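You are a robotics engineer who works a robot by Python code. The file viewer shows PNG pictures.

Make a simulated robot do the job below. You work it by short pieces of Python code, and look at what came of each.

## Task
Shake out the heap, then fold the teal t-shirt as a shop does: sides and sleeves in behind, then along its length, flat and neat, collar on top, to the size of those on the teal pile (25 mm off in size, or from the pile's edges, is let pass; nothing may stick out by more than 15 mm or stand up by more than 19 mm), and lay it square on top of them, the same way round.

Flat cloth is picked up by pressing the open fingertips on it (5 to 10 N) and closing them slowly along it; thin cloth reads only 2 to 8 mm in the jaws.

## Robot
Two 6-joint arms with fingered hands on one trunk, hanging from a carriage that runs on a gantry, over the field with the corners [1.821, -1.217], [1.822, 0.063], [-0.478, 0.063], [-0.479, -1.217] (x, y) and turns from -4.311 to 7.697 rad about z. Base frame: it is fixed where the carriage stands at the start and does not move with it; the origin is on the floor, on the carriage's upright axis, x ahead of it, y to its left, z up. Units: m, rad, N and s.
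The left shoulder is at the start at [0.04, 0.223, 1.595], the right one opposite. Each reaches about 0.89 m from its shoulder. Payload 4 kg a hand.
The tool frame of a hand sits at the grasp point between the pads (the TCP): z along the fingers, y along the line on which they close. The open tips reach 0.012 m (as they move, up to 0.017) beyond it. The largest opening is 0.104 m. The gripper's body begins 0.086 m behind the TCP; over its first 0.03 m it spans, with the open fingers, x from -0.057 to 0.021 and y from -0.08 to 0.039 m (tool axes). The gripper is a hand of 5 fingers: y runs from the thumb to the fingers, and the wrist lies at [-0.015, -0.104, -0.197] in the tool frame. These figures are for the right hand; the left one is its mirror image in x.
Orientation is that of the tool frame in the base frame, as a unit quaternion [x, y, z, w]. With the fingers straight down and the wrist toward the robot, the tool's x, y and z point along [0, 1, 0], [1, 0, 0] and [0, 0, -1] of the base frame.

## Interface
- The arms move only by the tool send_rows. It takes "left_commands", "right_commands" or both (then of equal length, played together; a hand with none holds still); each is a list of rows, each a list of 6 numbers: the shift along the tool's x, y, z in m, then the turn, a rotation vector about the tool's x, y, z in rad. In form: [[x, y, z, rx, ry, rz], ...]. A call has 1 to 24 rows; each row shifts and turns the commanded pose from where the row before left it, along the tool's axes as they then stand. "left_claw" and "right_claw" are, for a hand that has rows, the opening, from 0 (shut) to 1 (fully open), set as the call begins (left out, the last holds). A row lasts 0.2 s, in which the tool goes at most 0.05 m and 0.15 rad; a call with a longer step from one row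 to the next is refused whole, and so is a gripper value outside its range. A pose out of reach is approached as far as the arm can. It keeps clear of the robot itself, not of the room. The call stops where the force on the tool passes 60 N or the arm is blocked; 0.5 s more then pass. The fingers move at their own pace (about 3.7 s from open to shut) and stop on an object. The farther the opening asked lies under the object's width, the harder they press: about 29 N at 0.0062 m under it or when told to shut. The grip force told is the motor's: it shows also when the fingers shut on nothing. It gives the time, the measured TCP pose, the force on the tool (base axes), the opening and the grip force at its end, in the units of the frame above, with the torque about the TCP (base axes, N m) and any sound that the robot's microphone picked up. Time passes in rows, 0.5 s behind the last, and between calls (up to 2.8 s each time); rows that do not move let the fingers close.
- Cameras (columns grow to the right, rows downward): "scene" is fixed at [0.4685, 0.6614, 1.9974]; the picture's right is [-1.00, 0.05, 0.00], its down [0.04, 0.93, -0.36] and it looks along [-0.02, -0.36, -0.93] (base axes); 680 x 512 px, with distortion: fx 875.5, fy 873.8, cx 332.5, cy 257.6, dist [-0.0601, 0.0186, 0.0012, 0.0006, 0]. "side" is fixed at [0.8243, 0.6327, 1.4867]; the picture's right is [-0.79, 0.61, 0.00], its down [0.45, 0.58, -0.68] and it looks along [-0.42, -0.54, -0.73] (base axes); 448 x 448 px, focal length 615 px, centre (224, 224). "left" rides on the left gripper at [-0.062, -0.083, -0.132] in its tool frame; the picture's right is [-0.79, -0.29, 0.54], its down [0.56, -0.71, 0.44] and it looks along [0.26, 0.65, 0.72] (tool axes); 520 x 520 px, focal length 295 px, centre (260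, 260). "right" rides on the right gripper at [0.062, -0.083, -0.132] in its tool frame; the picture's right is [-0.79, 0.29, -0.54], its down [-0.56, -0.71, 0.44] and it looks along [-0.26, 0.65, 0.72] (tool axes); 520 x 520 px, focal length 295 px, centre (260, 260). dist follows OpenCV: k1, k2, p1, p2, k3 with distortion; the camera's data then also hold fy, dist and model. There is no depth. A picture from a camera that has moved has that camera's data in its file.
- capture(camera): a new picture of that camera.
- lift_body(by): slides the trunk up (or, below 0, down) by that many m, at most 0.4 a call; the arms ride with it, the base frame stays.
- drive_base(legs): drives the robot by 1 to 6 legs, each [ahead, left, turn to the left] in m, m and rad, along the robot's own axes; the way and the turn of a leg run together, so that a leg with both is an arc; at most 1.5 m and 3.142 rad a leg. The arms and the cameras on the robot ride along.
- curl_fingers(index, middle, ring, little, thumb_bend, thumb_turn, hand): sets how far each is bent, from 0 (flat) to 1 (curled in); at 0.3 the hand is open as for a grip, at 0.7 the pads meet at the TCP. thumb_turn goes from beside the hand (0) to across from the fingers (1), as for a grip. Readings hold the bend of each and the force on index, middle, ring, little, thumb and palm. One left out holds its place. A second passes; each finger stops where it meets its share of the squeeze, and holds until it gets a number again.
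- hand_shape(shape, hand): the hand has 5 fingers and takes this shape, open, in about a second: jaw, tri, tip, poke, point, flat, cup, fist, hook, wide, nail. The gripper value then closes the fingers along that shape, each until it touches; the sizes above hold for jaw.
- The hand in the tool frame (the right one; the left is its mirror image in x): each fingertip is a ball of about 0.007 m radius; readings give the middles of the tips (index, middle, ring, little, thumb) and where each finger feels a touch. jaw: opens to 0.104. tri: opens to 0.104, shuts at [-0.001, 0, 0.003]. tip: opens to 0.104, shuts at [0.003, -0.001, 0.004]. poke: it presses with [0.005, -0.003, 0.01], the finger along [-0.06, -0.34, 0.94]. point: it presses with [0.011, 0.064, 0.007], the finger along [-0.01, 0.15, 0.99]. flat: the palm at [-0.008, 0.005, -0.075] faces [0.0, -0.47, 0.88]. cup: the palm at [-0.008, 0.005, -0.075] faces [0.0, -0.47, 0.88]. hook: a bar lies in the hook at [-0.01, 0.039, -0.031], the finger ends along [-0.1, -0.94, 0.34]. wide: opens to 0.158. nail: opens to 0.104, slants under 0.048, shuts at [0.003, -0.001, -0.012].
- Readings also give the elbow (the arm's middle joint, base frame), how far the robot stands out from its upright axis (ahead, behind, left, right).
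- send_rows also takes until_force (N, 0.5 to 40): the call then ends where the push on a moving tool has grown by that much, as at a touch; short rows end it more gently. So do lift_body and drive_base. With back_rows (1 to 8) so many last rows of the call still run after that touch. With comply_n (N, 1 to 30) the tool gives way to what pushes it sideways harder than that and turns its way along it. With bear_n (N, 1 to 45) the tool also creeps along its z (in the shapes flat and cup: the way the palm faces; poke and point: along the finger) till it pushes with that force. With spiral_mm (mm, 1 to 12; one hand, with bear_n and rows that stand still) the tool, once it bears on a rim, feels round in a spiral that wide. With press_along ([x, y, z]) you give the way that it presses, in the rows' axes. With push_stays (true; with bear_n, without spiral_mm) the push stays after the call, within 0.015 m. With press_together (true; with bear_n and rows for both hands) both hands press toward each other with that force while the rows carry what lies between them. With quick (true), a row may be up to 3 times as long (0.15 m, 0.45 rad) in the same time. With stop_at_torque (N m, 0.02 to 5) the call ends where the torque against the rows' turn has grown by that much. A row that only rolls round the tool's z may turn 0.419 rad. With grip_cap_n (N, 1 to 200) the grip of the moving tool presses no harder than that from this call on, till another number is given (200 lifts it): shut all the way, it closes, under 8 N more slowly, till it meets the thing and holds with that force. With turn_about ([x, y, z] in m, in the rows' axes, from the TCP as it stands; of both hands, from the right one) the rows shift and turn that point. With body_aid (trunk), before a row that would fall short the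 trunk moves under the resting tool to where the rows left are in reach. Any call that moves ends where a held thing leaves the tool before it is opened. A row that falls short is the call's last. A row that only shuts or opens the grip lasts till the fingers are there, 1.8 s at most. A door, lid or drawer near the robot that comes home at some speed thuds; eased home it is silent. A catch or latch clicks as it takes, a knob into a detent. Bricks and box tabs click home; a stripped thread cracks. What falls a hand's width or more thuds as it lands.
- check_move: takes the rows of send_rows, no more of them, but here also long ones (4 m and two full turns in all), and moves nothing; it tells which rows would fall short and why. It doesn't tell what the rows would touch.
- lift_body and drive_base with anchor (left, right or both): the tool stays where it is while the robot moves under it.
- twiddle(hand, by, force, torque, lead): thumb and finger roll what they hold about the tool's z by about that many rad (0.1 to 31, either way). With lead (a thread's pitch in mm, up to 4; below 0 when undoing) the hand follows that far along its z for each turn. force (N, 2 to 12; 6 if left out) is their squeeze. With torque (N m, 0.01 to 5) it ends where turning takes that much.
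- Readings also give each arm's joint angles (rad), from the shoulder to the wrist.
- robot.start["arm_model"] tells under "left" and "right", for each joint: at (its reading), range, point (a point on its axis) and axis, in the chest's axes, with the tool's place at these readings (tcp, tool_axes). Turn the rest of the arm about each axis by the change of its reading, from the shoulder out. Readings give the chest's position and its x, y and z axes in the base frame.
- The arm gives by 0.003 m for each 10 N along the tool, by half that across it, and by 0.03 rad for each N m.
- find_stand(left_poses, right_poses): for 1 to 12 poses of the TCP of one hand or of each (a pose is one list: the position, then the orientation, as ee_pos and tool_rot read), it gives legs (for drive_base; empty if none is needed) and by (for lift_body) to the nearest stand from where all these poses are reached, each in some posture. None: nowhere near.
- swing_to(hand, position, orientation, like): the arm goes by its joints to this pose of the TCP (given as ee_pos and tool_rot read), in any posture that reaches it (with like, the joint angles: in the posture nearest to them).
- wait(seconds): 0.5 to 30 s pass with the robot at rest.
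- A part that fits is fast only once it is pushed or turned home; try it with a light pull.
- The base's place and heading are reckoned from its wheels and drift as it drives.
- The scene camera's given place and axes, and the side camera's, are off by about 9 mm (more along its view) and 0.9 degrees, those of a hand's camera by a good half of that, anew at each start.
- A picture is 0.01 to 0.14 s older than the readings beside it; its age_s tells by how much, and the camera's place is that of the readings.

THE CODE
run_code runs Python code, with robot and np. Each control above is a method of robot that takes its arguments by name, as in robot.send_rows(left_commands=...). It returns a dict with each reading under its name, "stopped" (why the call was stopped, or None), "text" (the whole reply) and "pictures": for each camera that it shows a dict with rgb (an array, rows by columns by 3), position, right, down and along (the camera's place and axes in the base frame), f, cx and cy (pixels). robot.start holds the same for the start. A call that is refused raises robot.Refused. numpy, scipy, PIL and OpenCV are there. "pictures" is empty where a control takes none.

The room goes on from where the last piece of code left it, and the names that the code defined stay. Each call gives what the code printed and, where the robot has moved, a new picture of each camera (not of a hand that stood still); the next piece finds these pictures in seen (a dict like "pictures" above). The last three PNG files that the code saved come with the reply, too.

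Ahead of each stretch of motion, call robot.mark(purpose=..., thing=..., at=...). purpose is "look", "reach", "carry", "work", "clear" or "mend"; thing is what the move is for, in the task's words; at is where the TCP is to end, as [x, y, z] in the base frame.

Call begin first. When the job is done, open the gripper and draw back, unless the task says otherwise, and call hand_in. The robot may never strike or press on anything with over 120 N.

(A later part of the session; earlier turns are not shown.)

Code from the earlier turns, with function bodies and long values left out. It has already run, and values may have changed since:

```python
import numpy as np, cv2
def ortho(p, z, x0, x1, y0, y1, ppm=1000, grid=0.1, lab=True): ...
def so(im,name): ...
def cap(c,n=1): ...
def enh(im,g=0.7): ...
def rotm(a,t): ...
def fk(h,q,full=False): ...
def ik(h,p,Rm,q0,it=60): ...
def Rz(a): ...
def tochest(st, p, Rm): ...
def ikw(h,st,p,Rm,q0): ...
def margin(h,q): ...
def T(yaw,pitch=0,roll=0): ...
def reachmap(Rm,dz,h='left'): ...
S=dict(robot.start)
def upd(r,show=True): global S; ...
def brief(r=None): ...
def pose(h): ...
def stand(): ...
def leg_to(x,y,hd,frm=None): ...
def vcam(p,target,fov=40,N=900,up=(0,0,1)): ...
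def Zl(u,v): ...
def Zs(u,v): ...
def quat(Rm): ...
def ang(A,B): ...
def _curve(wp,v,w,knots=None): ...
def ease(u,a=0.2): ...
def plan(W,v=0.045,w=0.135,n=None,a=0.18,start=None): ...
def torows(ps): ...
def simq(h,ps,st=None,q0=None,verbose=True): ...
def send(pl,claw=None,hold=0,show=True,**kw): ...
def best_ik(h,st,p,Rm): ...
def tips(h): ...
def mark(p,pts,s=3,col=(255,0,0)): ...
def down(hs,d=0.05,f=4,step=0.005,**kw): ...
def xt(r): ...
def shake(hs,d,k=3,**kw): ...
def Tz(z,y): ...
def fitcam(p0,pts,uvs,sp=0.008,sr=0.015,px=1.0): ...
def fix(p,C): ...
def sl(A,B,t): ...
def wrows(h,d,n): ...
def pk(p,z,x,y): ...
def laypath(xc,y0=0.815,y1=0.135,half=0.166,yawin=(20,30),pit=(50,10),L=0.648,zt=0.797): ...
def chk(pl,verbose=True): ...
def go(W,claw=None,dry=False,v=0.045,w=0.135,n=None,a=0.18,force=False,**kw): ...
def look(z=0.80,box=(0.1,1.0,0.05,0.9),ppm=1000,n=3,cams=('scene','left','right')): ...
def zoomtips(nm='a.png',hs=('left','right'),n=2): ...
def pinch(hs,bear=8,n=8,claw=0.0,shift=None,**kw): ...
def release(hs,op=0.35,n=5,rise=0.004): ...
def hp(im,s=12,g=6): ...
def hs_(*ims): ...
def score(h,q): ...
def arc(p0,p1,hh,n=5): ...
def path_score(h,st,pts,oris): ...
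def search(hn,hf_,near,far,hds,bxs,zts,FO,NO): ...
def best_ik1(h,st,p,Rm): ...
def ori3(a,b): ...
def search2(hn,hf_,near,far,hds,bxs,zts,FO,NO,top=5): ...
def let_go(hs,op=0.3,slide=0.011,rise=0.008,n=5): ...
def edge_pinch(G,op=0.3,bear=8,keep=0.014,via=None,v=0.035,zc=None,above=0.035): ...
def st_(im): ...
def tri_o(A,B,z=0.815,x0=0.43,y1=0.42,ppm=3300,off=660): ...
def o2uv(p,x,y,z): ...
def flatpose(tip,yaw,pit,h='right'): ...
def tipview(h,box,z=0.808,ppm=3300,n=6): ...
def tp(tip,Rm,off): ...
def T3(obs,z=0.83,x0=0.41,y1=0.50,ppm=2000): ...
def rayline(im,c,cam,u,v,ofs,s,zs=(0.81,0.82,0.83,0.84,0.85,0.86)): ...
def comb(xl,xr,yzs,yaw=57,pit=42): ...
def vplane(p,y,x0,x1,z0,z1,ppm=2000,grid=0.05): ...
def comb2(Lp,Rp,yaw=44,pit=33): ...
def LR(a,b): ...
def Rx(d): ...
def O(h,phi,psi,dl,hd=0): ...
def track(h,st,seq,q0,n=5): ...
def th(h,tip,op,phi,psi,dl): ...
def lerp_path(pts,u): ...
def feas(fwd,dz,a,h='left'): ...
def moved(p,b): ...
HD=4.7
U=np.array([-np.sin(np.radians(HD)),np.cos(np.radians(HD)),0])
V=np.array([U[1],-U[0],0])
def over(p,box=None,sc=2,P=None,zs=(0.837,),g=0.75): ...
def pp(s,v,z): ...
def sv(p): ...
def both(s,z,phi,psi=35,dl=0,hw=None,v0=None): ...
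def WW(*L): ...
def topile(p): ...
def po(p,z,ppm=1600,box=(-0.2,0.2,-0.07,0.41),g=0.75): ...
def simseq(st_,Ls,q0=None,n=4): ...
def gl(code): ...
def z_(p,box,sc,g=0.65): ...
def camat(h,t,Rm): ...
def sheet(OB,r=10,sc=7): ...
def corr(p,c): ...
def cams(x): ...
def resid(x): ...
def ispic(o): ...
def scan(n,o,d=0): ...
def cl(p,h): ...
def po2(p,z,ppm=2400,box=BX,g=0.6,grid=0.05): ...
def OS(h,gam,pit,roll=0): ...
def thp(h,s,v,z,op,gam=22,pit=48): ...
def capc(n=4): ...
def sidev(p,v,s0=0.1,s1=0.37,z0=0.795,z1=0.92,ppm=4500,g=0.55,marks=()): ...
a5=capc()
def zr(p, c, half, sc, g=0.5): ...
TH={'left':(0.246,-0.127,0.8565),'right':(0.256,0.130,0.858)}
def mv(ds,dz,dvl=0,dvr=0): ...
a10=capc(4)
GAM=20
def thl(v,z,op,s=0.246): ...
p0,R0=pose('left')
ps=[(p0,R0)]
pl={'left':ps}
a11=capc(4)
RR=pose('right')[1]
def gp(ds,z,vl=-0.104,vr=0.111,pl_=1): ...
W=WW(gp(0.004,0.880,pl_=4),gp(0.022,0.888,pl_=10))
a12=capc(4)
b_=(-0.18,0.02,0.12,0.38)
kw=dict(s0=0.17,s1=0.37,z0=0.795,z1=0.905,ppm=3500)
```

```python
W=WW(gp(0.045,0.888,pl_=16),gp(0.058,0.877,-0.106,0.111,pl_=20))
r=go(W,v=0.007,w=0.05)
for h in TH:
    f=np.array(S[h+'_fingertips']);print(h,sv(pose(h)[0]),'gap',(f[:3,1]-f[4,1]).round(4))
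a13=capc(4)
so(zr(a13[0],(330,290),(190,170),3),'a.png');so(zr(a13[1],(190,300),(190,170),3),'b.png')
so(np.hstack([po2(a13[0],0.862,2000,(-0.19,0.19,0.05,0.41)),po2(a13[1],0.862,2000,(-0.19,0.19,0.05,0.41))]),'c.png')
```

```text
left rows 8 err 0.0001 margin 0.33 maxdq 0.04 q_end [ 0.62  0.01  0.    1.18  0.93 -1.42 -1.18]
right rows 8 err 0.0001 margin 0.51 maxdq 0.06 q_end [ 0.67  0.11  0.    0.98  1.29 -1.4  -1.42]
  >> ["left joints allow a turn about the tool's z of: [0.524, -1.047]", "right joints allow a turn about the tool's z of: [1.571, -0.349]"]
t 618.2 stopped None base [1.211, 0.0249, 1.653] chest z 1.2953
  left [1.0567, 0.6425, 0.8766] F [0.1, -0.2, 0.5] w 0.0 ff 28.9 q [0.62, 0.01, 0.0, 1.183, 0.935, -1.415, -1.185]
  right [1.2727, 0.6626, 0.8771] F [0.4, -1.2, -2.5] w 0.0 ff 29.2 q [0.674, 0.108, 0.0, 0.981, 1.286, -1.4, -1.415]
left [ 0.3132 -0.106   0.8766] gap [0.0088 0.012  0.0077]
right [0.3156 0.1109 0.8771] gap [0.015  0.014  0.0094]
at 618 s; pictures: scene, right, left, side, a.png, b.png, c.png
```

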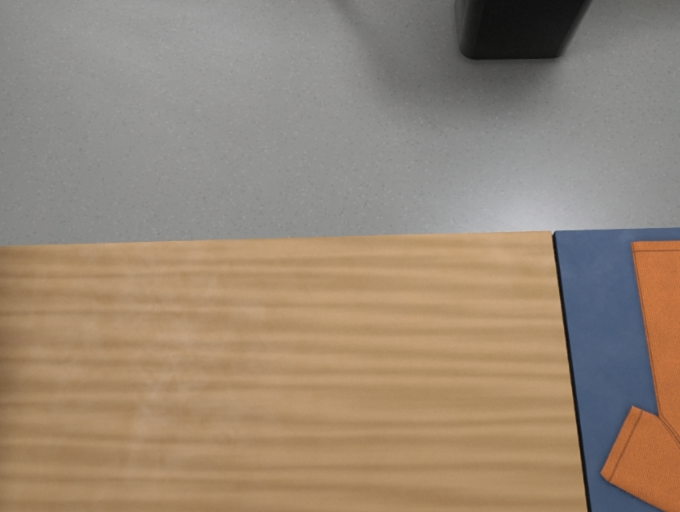

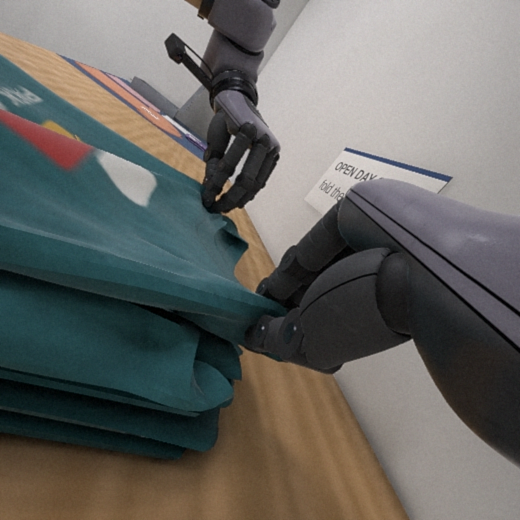

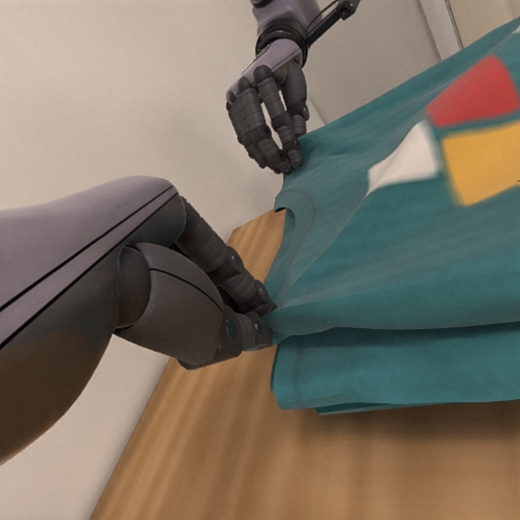

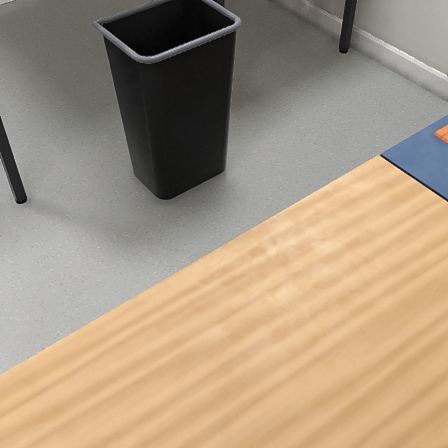

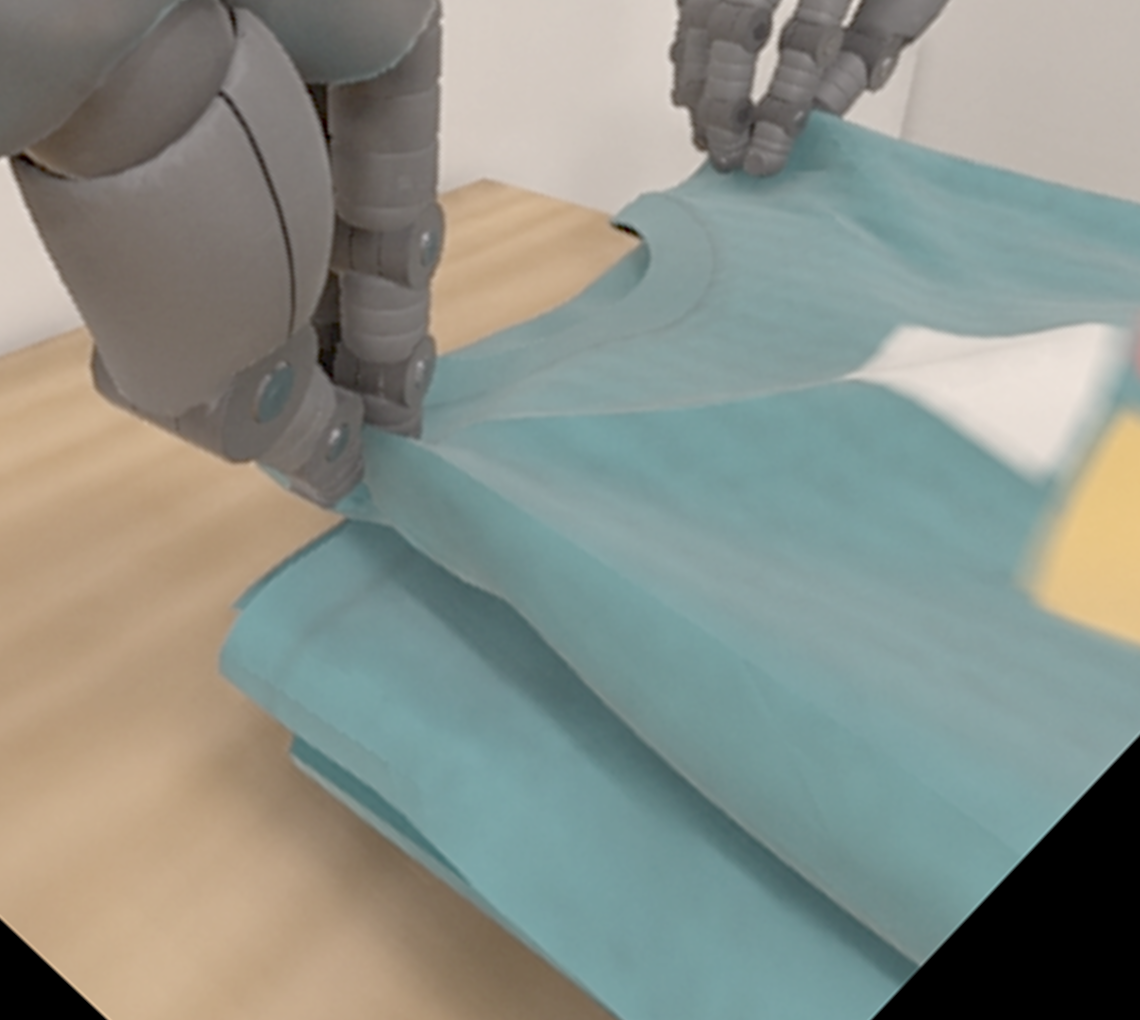

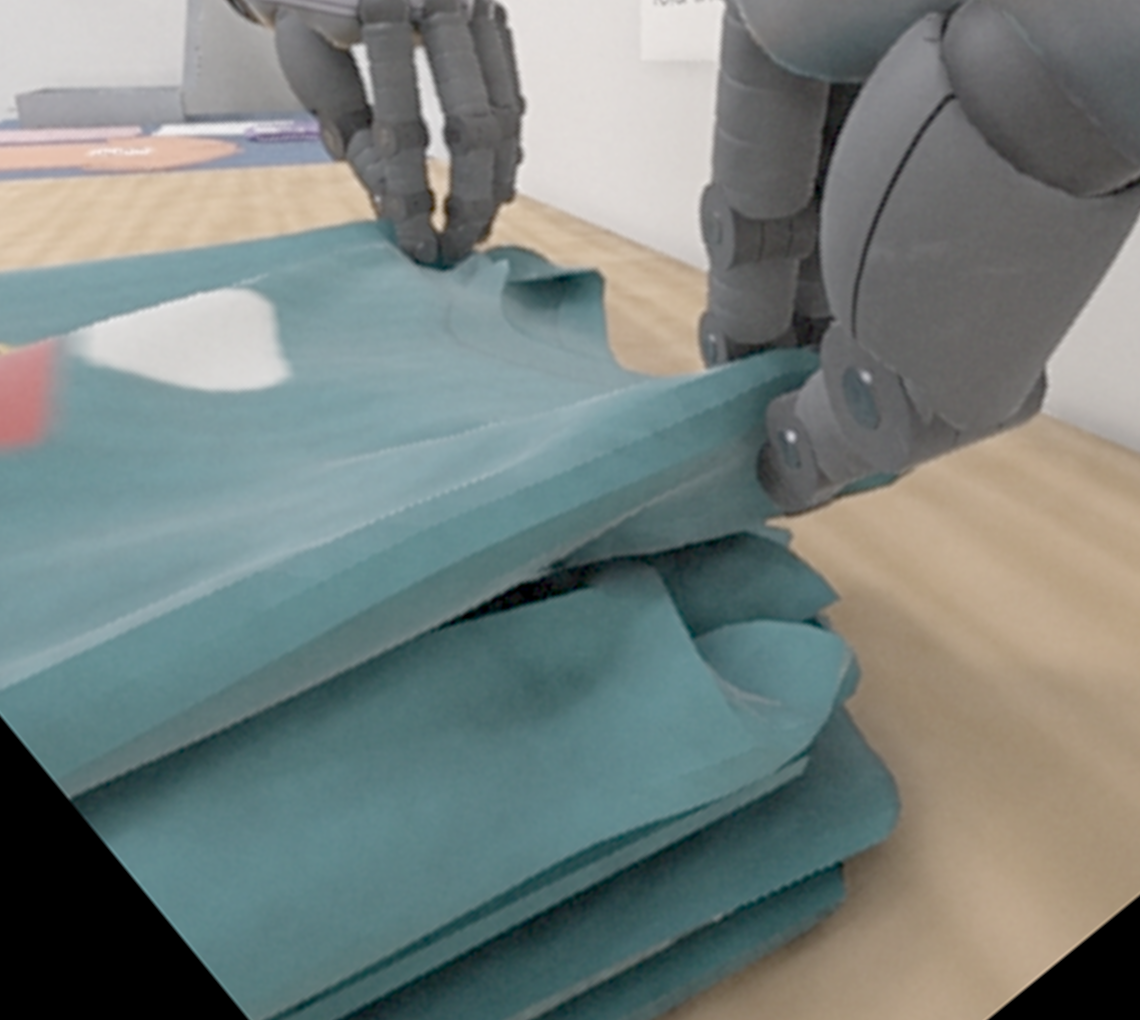

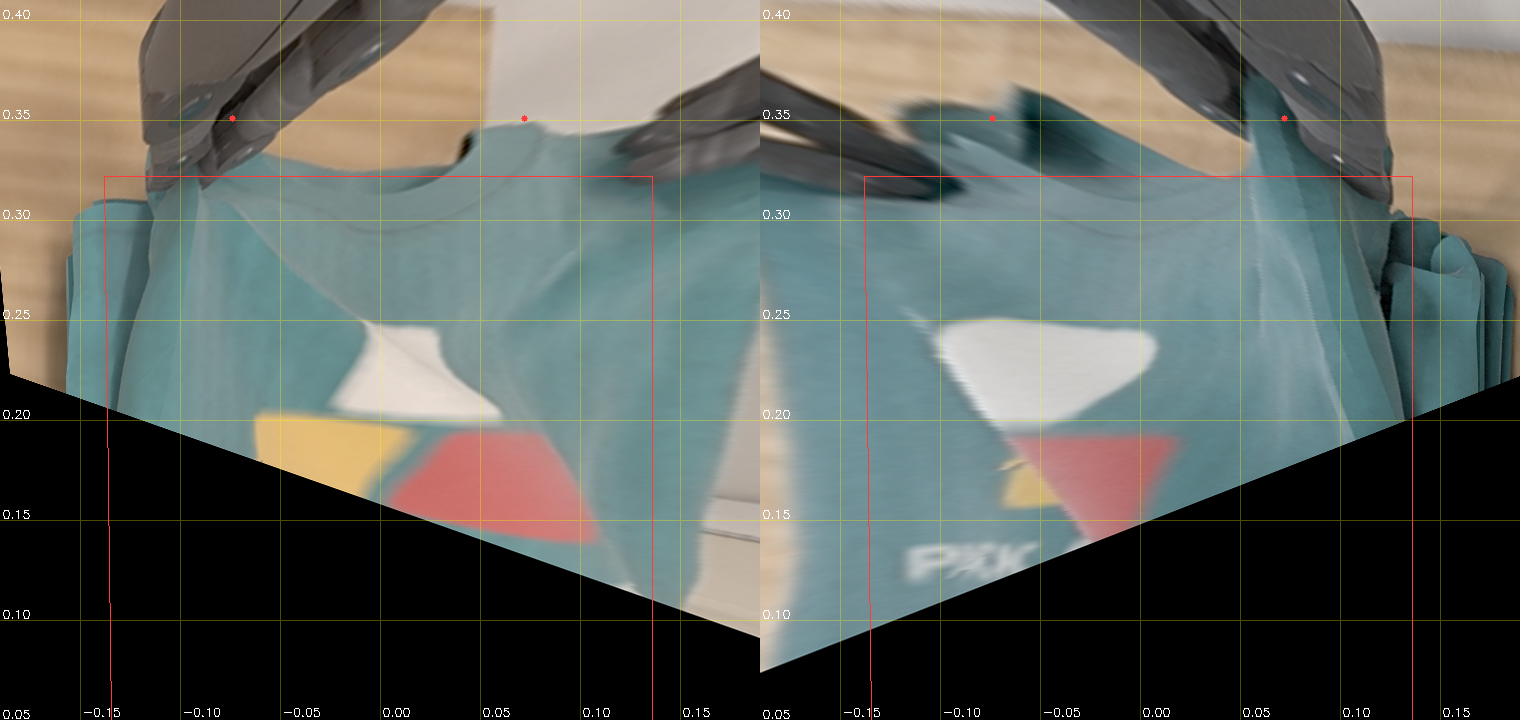

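```python
G0={h:pose(h) for h in TH}
def mv2(ds,dz,dv,pit=None):
    o={}
    for h,sg in(('left',-1),('right',1)):
        Rm=G0[h][1] if pit is None else OS(h,20,pit)
        o[h]=(G0[h][0]+U*ds+V*sg*dv+[0,0,dz],Rm)
    return o
pl={h:[G0[h]] for h in TH}
for i in range(1,8):
    m=mv2(0,-0.002*min(1,i/3),0.020*(i/7))
    for h in TH:pl[h].append(m[h])
p2=plan(WW(mv2(-0.003,0.02,0.034),mv2(-0.02,0.085,0.05,12)),v=0.02,w=0.08,start={h:pl[h][-1] for h in TH})
for h in TH:pl[h]+=p2[h][1:];simq(h,pl[h])
if chk(pl):
    robot.mark(purpose='clear',thing='the folded teal t-shirt',at=pp(0.295,0,0.96).tolist())
    r=send(pl,claw={'left':0.42,'right':0.42})
a14=capc(4);print([topile(p)['position'].round(3) for p in a14])
so(zr(a14[0],(330,360),(190,150),3.2),'a.png');so(zr(a14[1],(190,360),(190,150),3.2),'b.png')
so(np.hstack([po2(a14[0],0.86,2000,(-0.19,0.19,0.05,0.41)),po2(a14[1],0.86,2000,(-0.19,0.19,0.05,0.41))]),'c.png')
```

```text
left rows 14 err 0.0001 margin 0.31 maxdq 0.06 q_end [ 0.64  0.07  0.    1.47  0.86 -1.69 -0.95]
right rows 14 err 0.0002 margin 0.32 maxdq 0.13 q_end [ 0.65  0.09  0.    1.46  0.88 -1.69 -0.96]
  >> ["left joints allow a turn about the tool's z of: [0.698, -1.222]", "right joints allow a turn about the tool's z of: [1.222, -0.698]"]
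t 621.6 stopped None base [1.211, 0.0249, 1.653] chest z 1.2952
  left [1.0082, 0.6191, 0.9615] F [-0.9, 0.3, 0.0] w 0.0424 ff 0.0 q [0.641, 0.066, 0.0, 1.471, 0.857, -1.695, -0.949]
  right [1.324, 0.6467, 0.9623] F [0.6, -0.3, -1.5] w 0.0442 ff 0.1 q [0.642, 0.086, 0.0, 1.468, 0.876, -1.689, -0.956]
[array([-0.241,  0.197,  1.077]), array([0.246, 0.195, 1.076])]
at 622 s; pictures: scene, right, left, side, a.png, b.png, c.png
```

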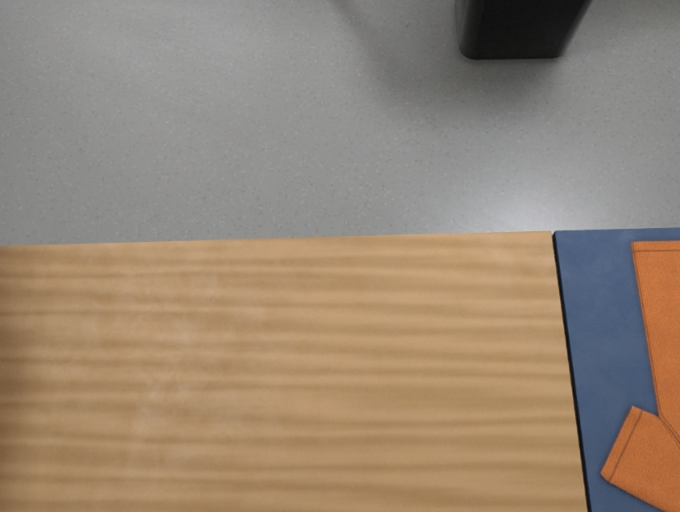

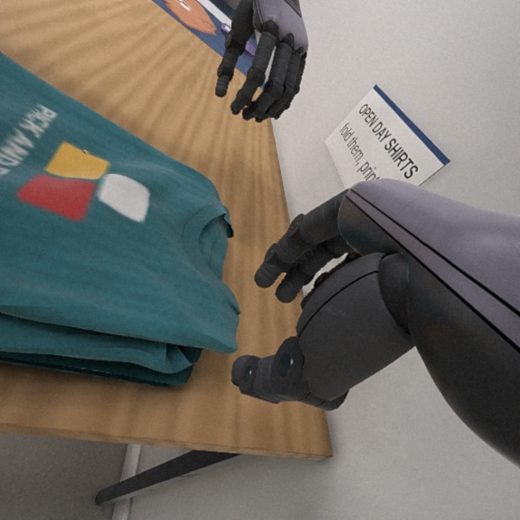

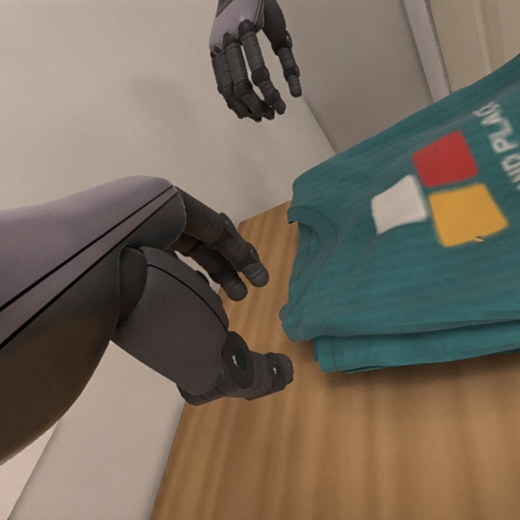

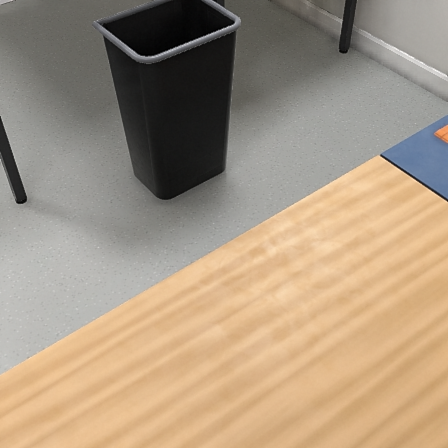

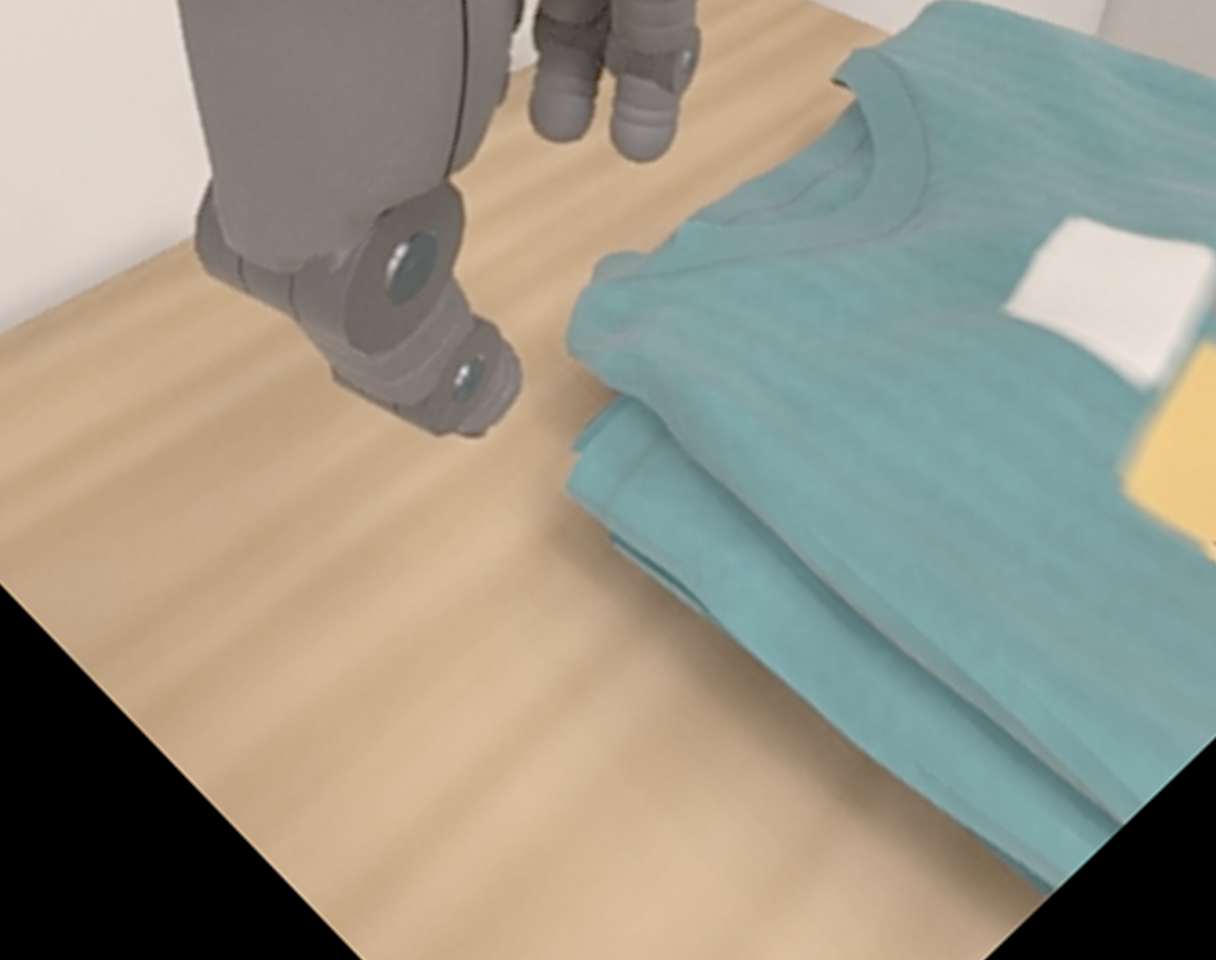

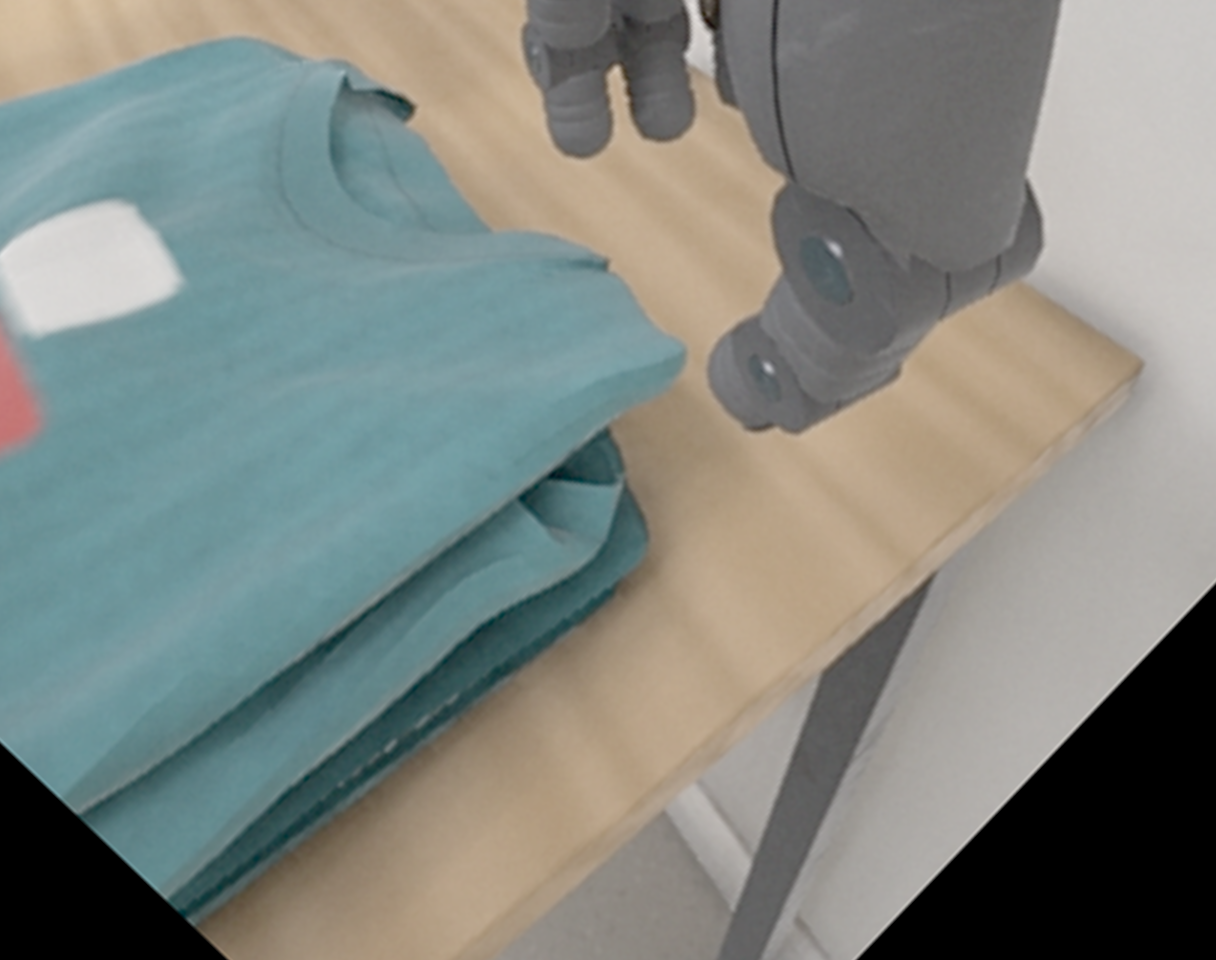

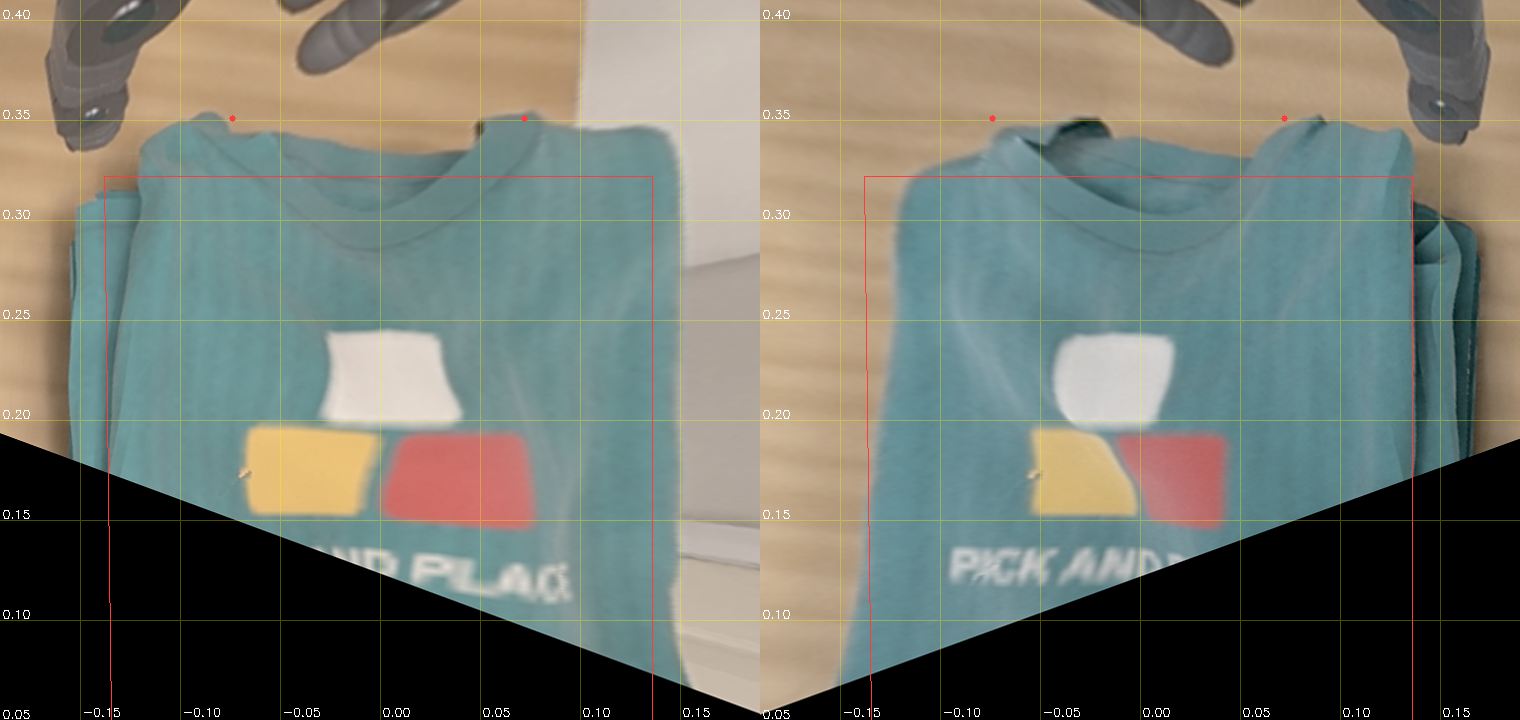

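```python
st=stand()
for back in (0.15,0.22,0.29):
  for dzt in (0,-0.08):
    s_=(st[0]-U[0]*back,st[1]-U[1]*back,st[2],st[3]+dzt)
    for pit,gam in ((45,75),(45,65),(35,75),(55,70)):
        out=[]
        for h,sg in(('left',-1),('right',1)):
            sc,qs=path_score(h,s_,[pp(-0.03,sg*0.085,0.9),pp(0.04,sg*0.085,0.865),pp(0.01,sg*0.085,0.87),pp(-0.04,sg*0.085,0.9)],[OS(h,gam,pit)]*4)
            out.append(round(float(sc),2))
        print(back,dzt,pit,gam,out,None if qs is None else qs.round(2))
```

```text
0.15 0 45 75 [-1.0, -1.0] None
0.15 0 45 65 [-0.22, -0.2] [-0.41 -0.35  0.    2.22  0.79 -0.73 -1.09]
0.15 0 35 75 [-1.0, -1.0] None
0.15 0 55 70 [-0.15, -0.13] [-0.47 -0.28  0.    2.16  1.21 -0.51 -1.42]
0.15 -0.08 45 75 [-1.0, -1.0] None
0.15 -0.08 45 65 [-1.0, -1.0] None
0.15 -0.08 35 75 [-1.0, -1.0] None
0.15 -0.08 55 70 [-1.0, -1.0] None
0.22 0 45 75 [-1.0, -1.0] None
0.22 0 45 65 [-0.17, -0.15] [-0.2  -0.3   0.    2.05  0.7  -0.69 -0.97]
0.22 0 35 75 [-1.0, -1.0] None
0.22 0 55 70 [-0.13, -0.11] [-0.26 -0.26  0.    2.01  1.07 -0.47 -1.28]
0.22 -0.08 45 75 [-1.0, -1.0] None
0.22 -0.08 45 65 [-1.0, -1.0] None
0.22 -0.08 35 75 [-1.0, -1.0] None
0.22 -0.08 55 70 [-1.0, -1.0] None
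0.29 0 45 75 [-0.5, -0.24] [-0.04 -0.38  0.    1.83  0.43 -0.5  -0.81]
0.29 0 45 65 [-0.12, -0.1] [-0.   -0.24  0.    1.84  0.67 -0.64 -0.89]
0.29 0 35 75 [-1.0, -1.0] None
0.29 0 55 70 [-0.09, -0.08] [-0.06 -0.22  0.    1.82  1.02 -0.43 -1.2 ]
0.29 -0.08 45 75 [-1.0, -1.0] None
0.29 -0.08 45 65 [-0.21, -0.19] [ 0.05 -0.33  0.    2.02  0.47 -0.84 -0.73]
0.29 -0.08 35 75 [-1.0, -1.0] None
0.29 -0.08 55 70 [-0.22, -0.2] [-0.03 -0.34  0.    2.01  0.66 -0.6  -0.92]
at 622 s; pictures: none, as the robot has not moved
```

```python
for back in (0.12,0.18,0.24):
    s_=(st[0]-U[0]*back,st[1]-U[1]*back,st[2],st[3])
    for nm,fn in [('T45/55',lambda h:OS(h,55,45)),('T45/45',lambda h:OS(h,45,45)),('T55/55',lambda h:OS(h,55,55)),('O40/30',lambda h:O(h,40,30,0,HD)),('O40/38',lambda h:O(h,40,38,0,HD)),('O30/35/10',lambda h:O(h,30,35,10,HD))]:
        out=[]
        for h,sg in(('left',-1),('right',1)):
            sc,qs=path_score(h,s_,[pp(-0.03,sg*0.10,0.9),pp(0.04,sg*0.10,0.865),pp(0.01,sg*0.10,0.87),pp(-0.04,sg*0.10,0.9)],[fn(h)]*4)
            out.append(round(float(sc),2))
        Rm=fn('right');print(back,nm,out,None if qs is None else qs.round(2),'y',(Rz(-np.radians(HD))@Rm[:,1]).round(2),'-x',(Rz(-np.radians(HD))@-Rm[:,0]).round(2))
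```

```text
0.12 T45/55 [0.03, 0.06] [-0.45 -0.09  0.    2.27  1.   -0.77 -1.05] y [-0.41  0.58  0.71] -x [0.82 0.57 0.  ]
0.12 T45/45 [0.2, 0.22] [-0.38  0.08  0.    2.22  1.18 -0.84 -1.06] y [-0.5   0.5   0.71] -x [0.71 0.71 0.  ]
0.12 T55/55 [0.18, 0.2] [-0.47  0.05  0.    2.18  1.46 -0.59 -1.37] y [-0.33  0.47  0.82] -x [0.82 0.57 0.  ]
0.12 O40/30 [0.35, 0.36] [-0.32  0.28  0.    1.87  2.18 -0.74 -1.24] y [-0.    0.64  0.77] -x [ 0.5   0.66 -0.56]
0.12 O40/38 [0.32, 0.33] [-0.38  0.24  0.    1.99  2.01 -0.6  -1.2 ] y [-0.    0.64  0.77] -x [ 0.62  0.6  -0.51]
0.12 O30/35/10 [0.35, 0.37] [-0.32  0.28  0.    1.95  2.   -0.73 -1.23] y [-0.14  0.58  0.8 ] -x [ 0.57  0.71 -0.41]
0.18 T45/55 [0.04, 0.06] [-0.27 -0.09  0.    2.13  0.95 -0.78 -0.98] y [-0.41  0.58  0.71] -x [0.82 0.57 0.  ]
0.18 T45/45 [0.19, 0.21] [-0.2   0.06  0.    2.08  1.15 -0.87 -1.02] y [-0.5   0.5   0.71] -x [0.71 0.71 0.  ]
0.18 T55/55 [0.15, 0.17] [-0.29  0.02  0.    2.06  1.37 -0.62 -1.28] y [-0.33  0.47  0.82] -x [0.82 0.57 0.  ]
0.18 O40/30 [0.32, 0.33] [-0.15  0.24  0.    1.74  2.09 -0.76 -1.16] y [-0.    0.64  0.77] -x [ 0.5   0.66 -0.56]
0.18 O40/38 [0.29, 0.31] [-0.21  0.19  0.    1.87  1.9  -0.63 -1.1 ] y [-0.    0.64  0.77] -x [ 0.62  0.6  -0.51]
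0.18 O30/35/10 [0.32, 0.33] [-0.15  0.23  0.    1.82  1.91 -0.77 -1.16] y [-0.14  0.58  0.8 ] -x [ 0.57  0.71 -0.41]
0.24 T45/55 [0.05, 0.07] [-0.09 -0.08  0.    1.97  0.93 -0.78 -0.95] y [-0.41  0.58  0.71] -x [0.82 0.57 0.  ]
0.24 T45/45 [0.18, 0.2] [-0.02  0.05  0.    1.91  1.14 -0.89 -1.02] y [-0.5   0.5   0.71] -x [0.71 0.71 0.  ]
0.24 T55/55 [0.15, 0.16] [-0.12  0.01  0.    1.91  1.34 -0.63 -1.25] y [-0.33  0.47  0.82] -x [0.82 0.57 0.  ]
0.24 O40/30 [0.3, 0.31] [ 0.03  0.2   0.    1.56  2.04 -0.8  -1.14] y [-0.    0.64  0.77] -x [ 0.5   0.66 -0.56]
0.24 O40/38 [0.28, 0.29] [-0.04  0.16  0.    1.7   1.85 -0.67 -1.07] y [-0.    0.64  0.77] -x [ 0.62  0.6  -0.51]
0.24 O30/35/10 [0.3, 0.31] [ 0.02  0.2   0.    1.64  1.87 -0.81 -1.15] y [-0.14  0.58  0.8 ] -x [ 0.57  0.71 -0.41]
at 622 s; pictures: none, as the robot has not moved
```

```python
for back in (0.12,0.18):
    s_=(st[0]-U[0]*back,st[1]-U[1]*back,st[2],st[3])
    for a_ in [(40,45,0),(40,52,0),(40,58,0),(35,50,0),(35,55,0),(30,55,0),(30,50,8)]:
        out=[]
        for h,sg in(('left',-1),('right',1)):
            sc,qs=path_score(h,s_,[pp(-0.03,sg*0.085,0.9),pp(0.04,sg*0.085,0.865),pp(0.01,sg*0.085,0.87),pp(-0.04,sg*0.085,0.9)],[O(h,*a_,HD)]*4)
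            out.append(round(float(sc),2))
        Rm=Rz(-np.radians(HD))@O('right',*a_,HD);print(back,a_,out,'z',Rm[:,2].round(2),'-x',(-Rm[:,0]).round(2),'wrist',(Rm@[-0.015,-0.104,-0.197]).round(3),'cam',(Rm@[0.062,-0.083,-0.132]).round(3),'body',(Rm@[-0.057,-0.08,-0.086]).round(3))
```

```text
0.12 (40, 45, 0) [0.21, 0.23] z [-0.71  0.54 -0.45] -x [ 0.71  0.54 -0.45] wrist [ 0.15  -0.165  0.003] cam [ 0.049 -0.158  0.025] body [ 0.101 -0.067 -0.048]
0.12 (40, 52, 0) [0.1, 0.12] z [-0.62  0.6  -0.51] -x [ 0.79  0.47 -0.4 ] wrist [ 0.133 -0.179  0.014] cam [ 0.032 -0.162  0.028] body [ 0.098 -0.076 -0.04 ]
0.12 (40, 58, 0) [-0.01, 0.01] z [-0.53  0.65 -0.55] -x [ 0.85  0.41 -0.34] wrist [ 0.117 -0.189  0.023] cam [ 0.017 -0.164  0.029] body [ 0.094 -0.084 -0.034]
0.12 (35, 50, 0) [0.2, 0.22] z [-0.64  0.63 -0.44] -x [ 0.77  0.53 -0.37] wrist [ 0.138 -0.175 -0.004] cam [ 0.037 -0.163  0.013] body [ 0.099 -0.07  -0.049]
0.12 (35, 55, 0) [0.12, 0.15] z [-0.57  0.67 -0.47] -x [ 0.82  0.47 -0.33] wrist [ 0.125 -0.185  0.002] cam [ 0.025 -0.165  0.014] body [ 0.096 -0.077 -0.044]
0.12 (30, 55, 0) [0.2, 0.21] z [-0.57  0.71 -0.41] -x [ 0.82  0.5  -0.29] wrist [ 0.125 -0.184 -0.014] cam [ 0.025 -0.166 -0.   ] body [ 0.096 -0.073 -0.05 ]
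0.12 (30, 50, 8) [0.18, 0.2] z [-0.64  0.59 -0.5 ] -x [ 0.77  0.56 -0.32] wrist [ 0.146 -0.168  0.01 ] cam [ 0.044 -0.161  0.019] body [ 0.106 -0.066 -0.04 ]
0.18 (40, 45, 0) [0.18, 0.2] z [-0.71  0.54 -0.45] -x [ 0.71  0.54 -0.45] wrist [ 0.15  -0.165  0.003] cam [ 0.049 -0.158  0.025] body [ 0.101 -0.067 -0.048]
0.18 (40, 52, 0) [0.08, 0.1] z [-0.62  0.6  -0.51] -x [ 0.79  0.47 -0.4 ] wrist [ 0.133 -0.179  0.014] cam [ 0.032 -0.162  0.028] body [ 0.098 -0.076 -0.04 ]
0.18 (40, 58, 0) [-0.02, 0.0] z [-0.53  0.65 -0.55] -x [ 0.85  0.41 -0.34] wrist [ 0.117 -0.189  0.023] cam [ 0.017 -0.164  0.029] body [ 0.094 -0.084 -0.034]
0.18 (35, 50, 0) [0.17, 0.19] z [-0.64  0.63 -0.44] -x [ 0.77  0.53 -0.37] wrist [ 0.138 -0.175 -0.004] cam [ 0.037 -0.163  0.013] body [ 0.099 -0.07  -0.049]
0.18 (35, 55, 0) [0.1, 0.12] z [-0.57  0.67 -0.47] -x [ 0.82  0.47 -0.33] wrist [ 0.125 -0.185  0.002] cam [ 0.025 -0.165  0.014] body [ 0.096 -0.077 -0.044]
0.18 (30, 55, 0) [0.16, 0.18] z [-0.57  0.71 -0.41] -x [ 0.82  0.5  -0.29] wrist [ 0.125 -0.184 -0.014] cam [ 0.025 -0.166 -0.   ] body [ 0.096 -0.073 -0.05 ]
0.18 (30, 50, 8) [0.16, 0.18] z [-0.64  0.59 -0.5 ] -x [ 0.77  0.56 -0.32] wrist [ 0.146 -0.168  0.01 ] cam [ 0.044 -0.161  0.019] body [ 0.106 -0.066 -0.04 ]
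at 622 s; pictures: none, as the robot has not moved
```

```python
robot.mark(purpose='mend',thing='the folded teal t-shirt: sits too far back on the pile',at=pp(0.03,0,0.87).tolist())
r=upd(robot.drive_base(legs=[[-0.14,0,0]]))
c_=both(0.02,0.99,85,44,hw=0.17,v0=0)
ims=[over(camat(h,*c_[h]),sc=0.7,zs=(0.86,)) for h in c_]
so(np.hstack(ims),'a.png')
pl=go(WW(c_),dry=True,v=0.03,w=0.12)
```

```text
t 623.2 stopped None base [1.226, -0.1128, 1.653] chest z 1.2952
  left [1.0189, 0.4793, 0.9612] F [-0.8, 0.1, 0.4] w 0.0424 ff 0.0 q [0.642, 0.066, 0.0, 1.47, 0.859, -1.695, -0.949]
  right [1.3348, 0.5075, 0.9619] F [0.7, -0.6, -1.8] w 0.0442 ff 0.0 q [0.644, 0.087, 0.0, 1.464, 0.878, -1.689, -0.958]
left rows 13 err 0.0001 margin 0.26 maxdq 0.14 q_end [ 0.    0.27  0.    2.25  0.8  -1.27  0.55]
right rows 13 err 0.0001 margin 0.26 maxdq 0.14 q_end [-0.    0.29  0.    2.25  0.82 -1.26  0.56]
at 623 s; pictures: scene, right, left, side, a.png
```

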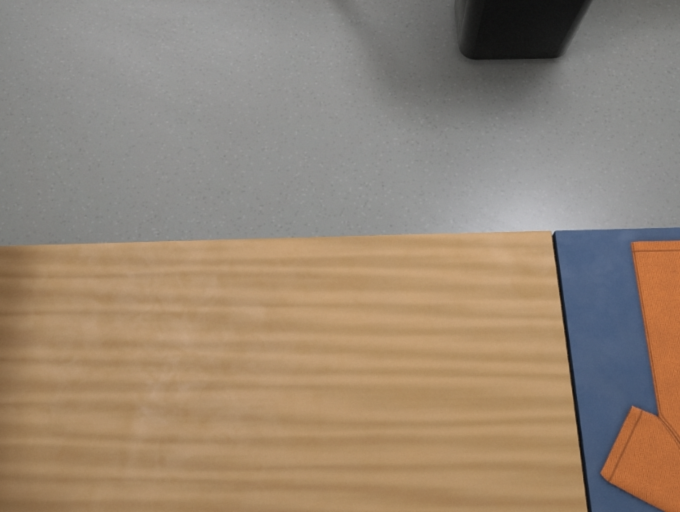

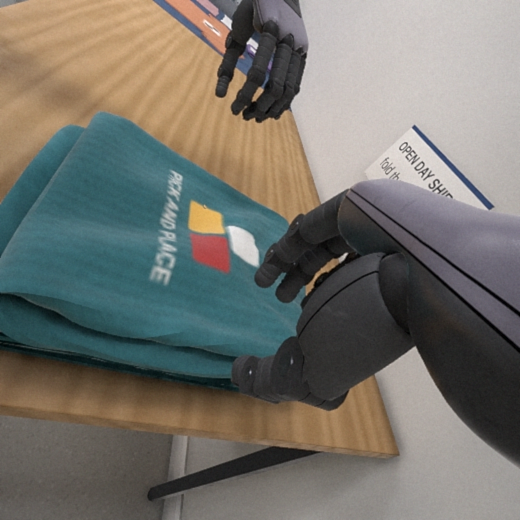

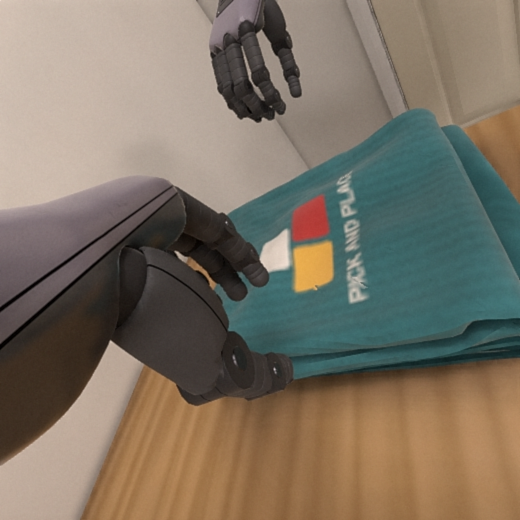

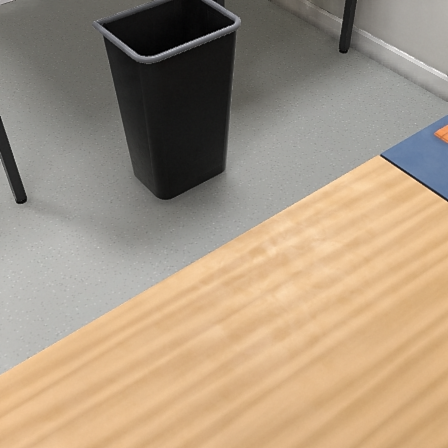

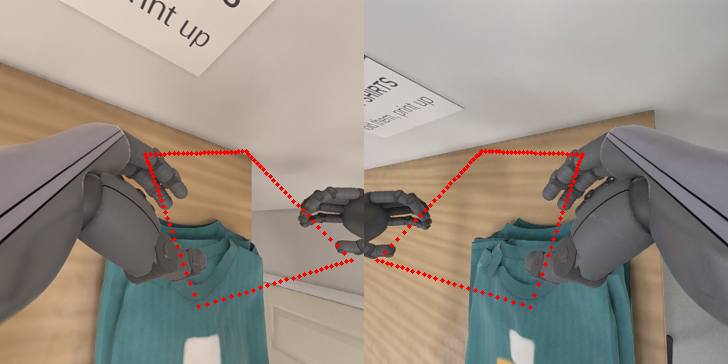

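```python
a15=capc(5);print([topile(p)['position'].round(3) for p in a15])
b_=(-0.19,0.19,-0.05,0.25)
so(np.hstack([po2(a15[0],0.857,2000,b_),po2(a15[1],0.857,2000,b_)]),'a.png')
so(np.hstack([po2(a15[0],0.828,2000,b_),po2(a15[1],0.828,2000,b_)]),'b.png')
so(np.hstack([zr(a15[0],(420,260),(150,150),2.5),zr(a15[1],(100,260),(150,150),2.5)]),'c.png')
```

```text
[array([-0.242,  0.057,  1.077]), array([0.246, 0.056, 1.075])]
at 623 s; pictures: a.png, b.png, c.png
```

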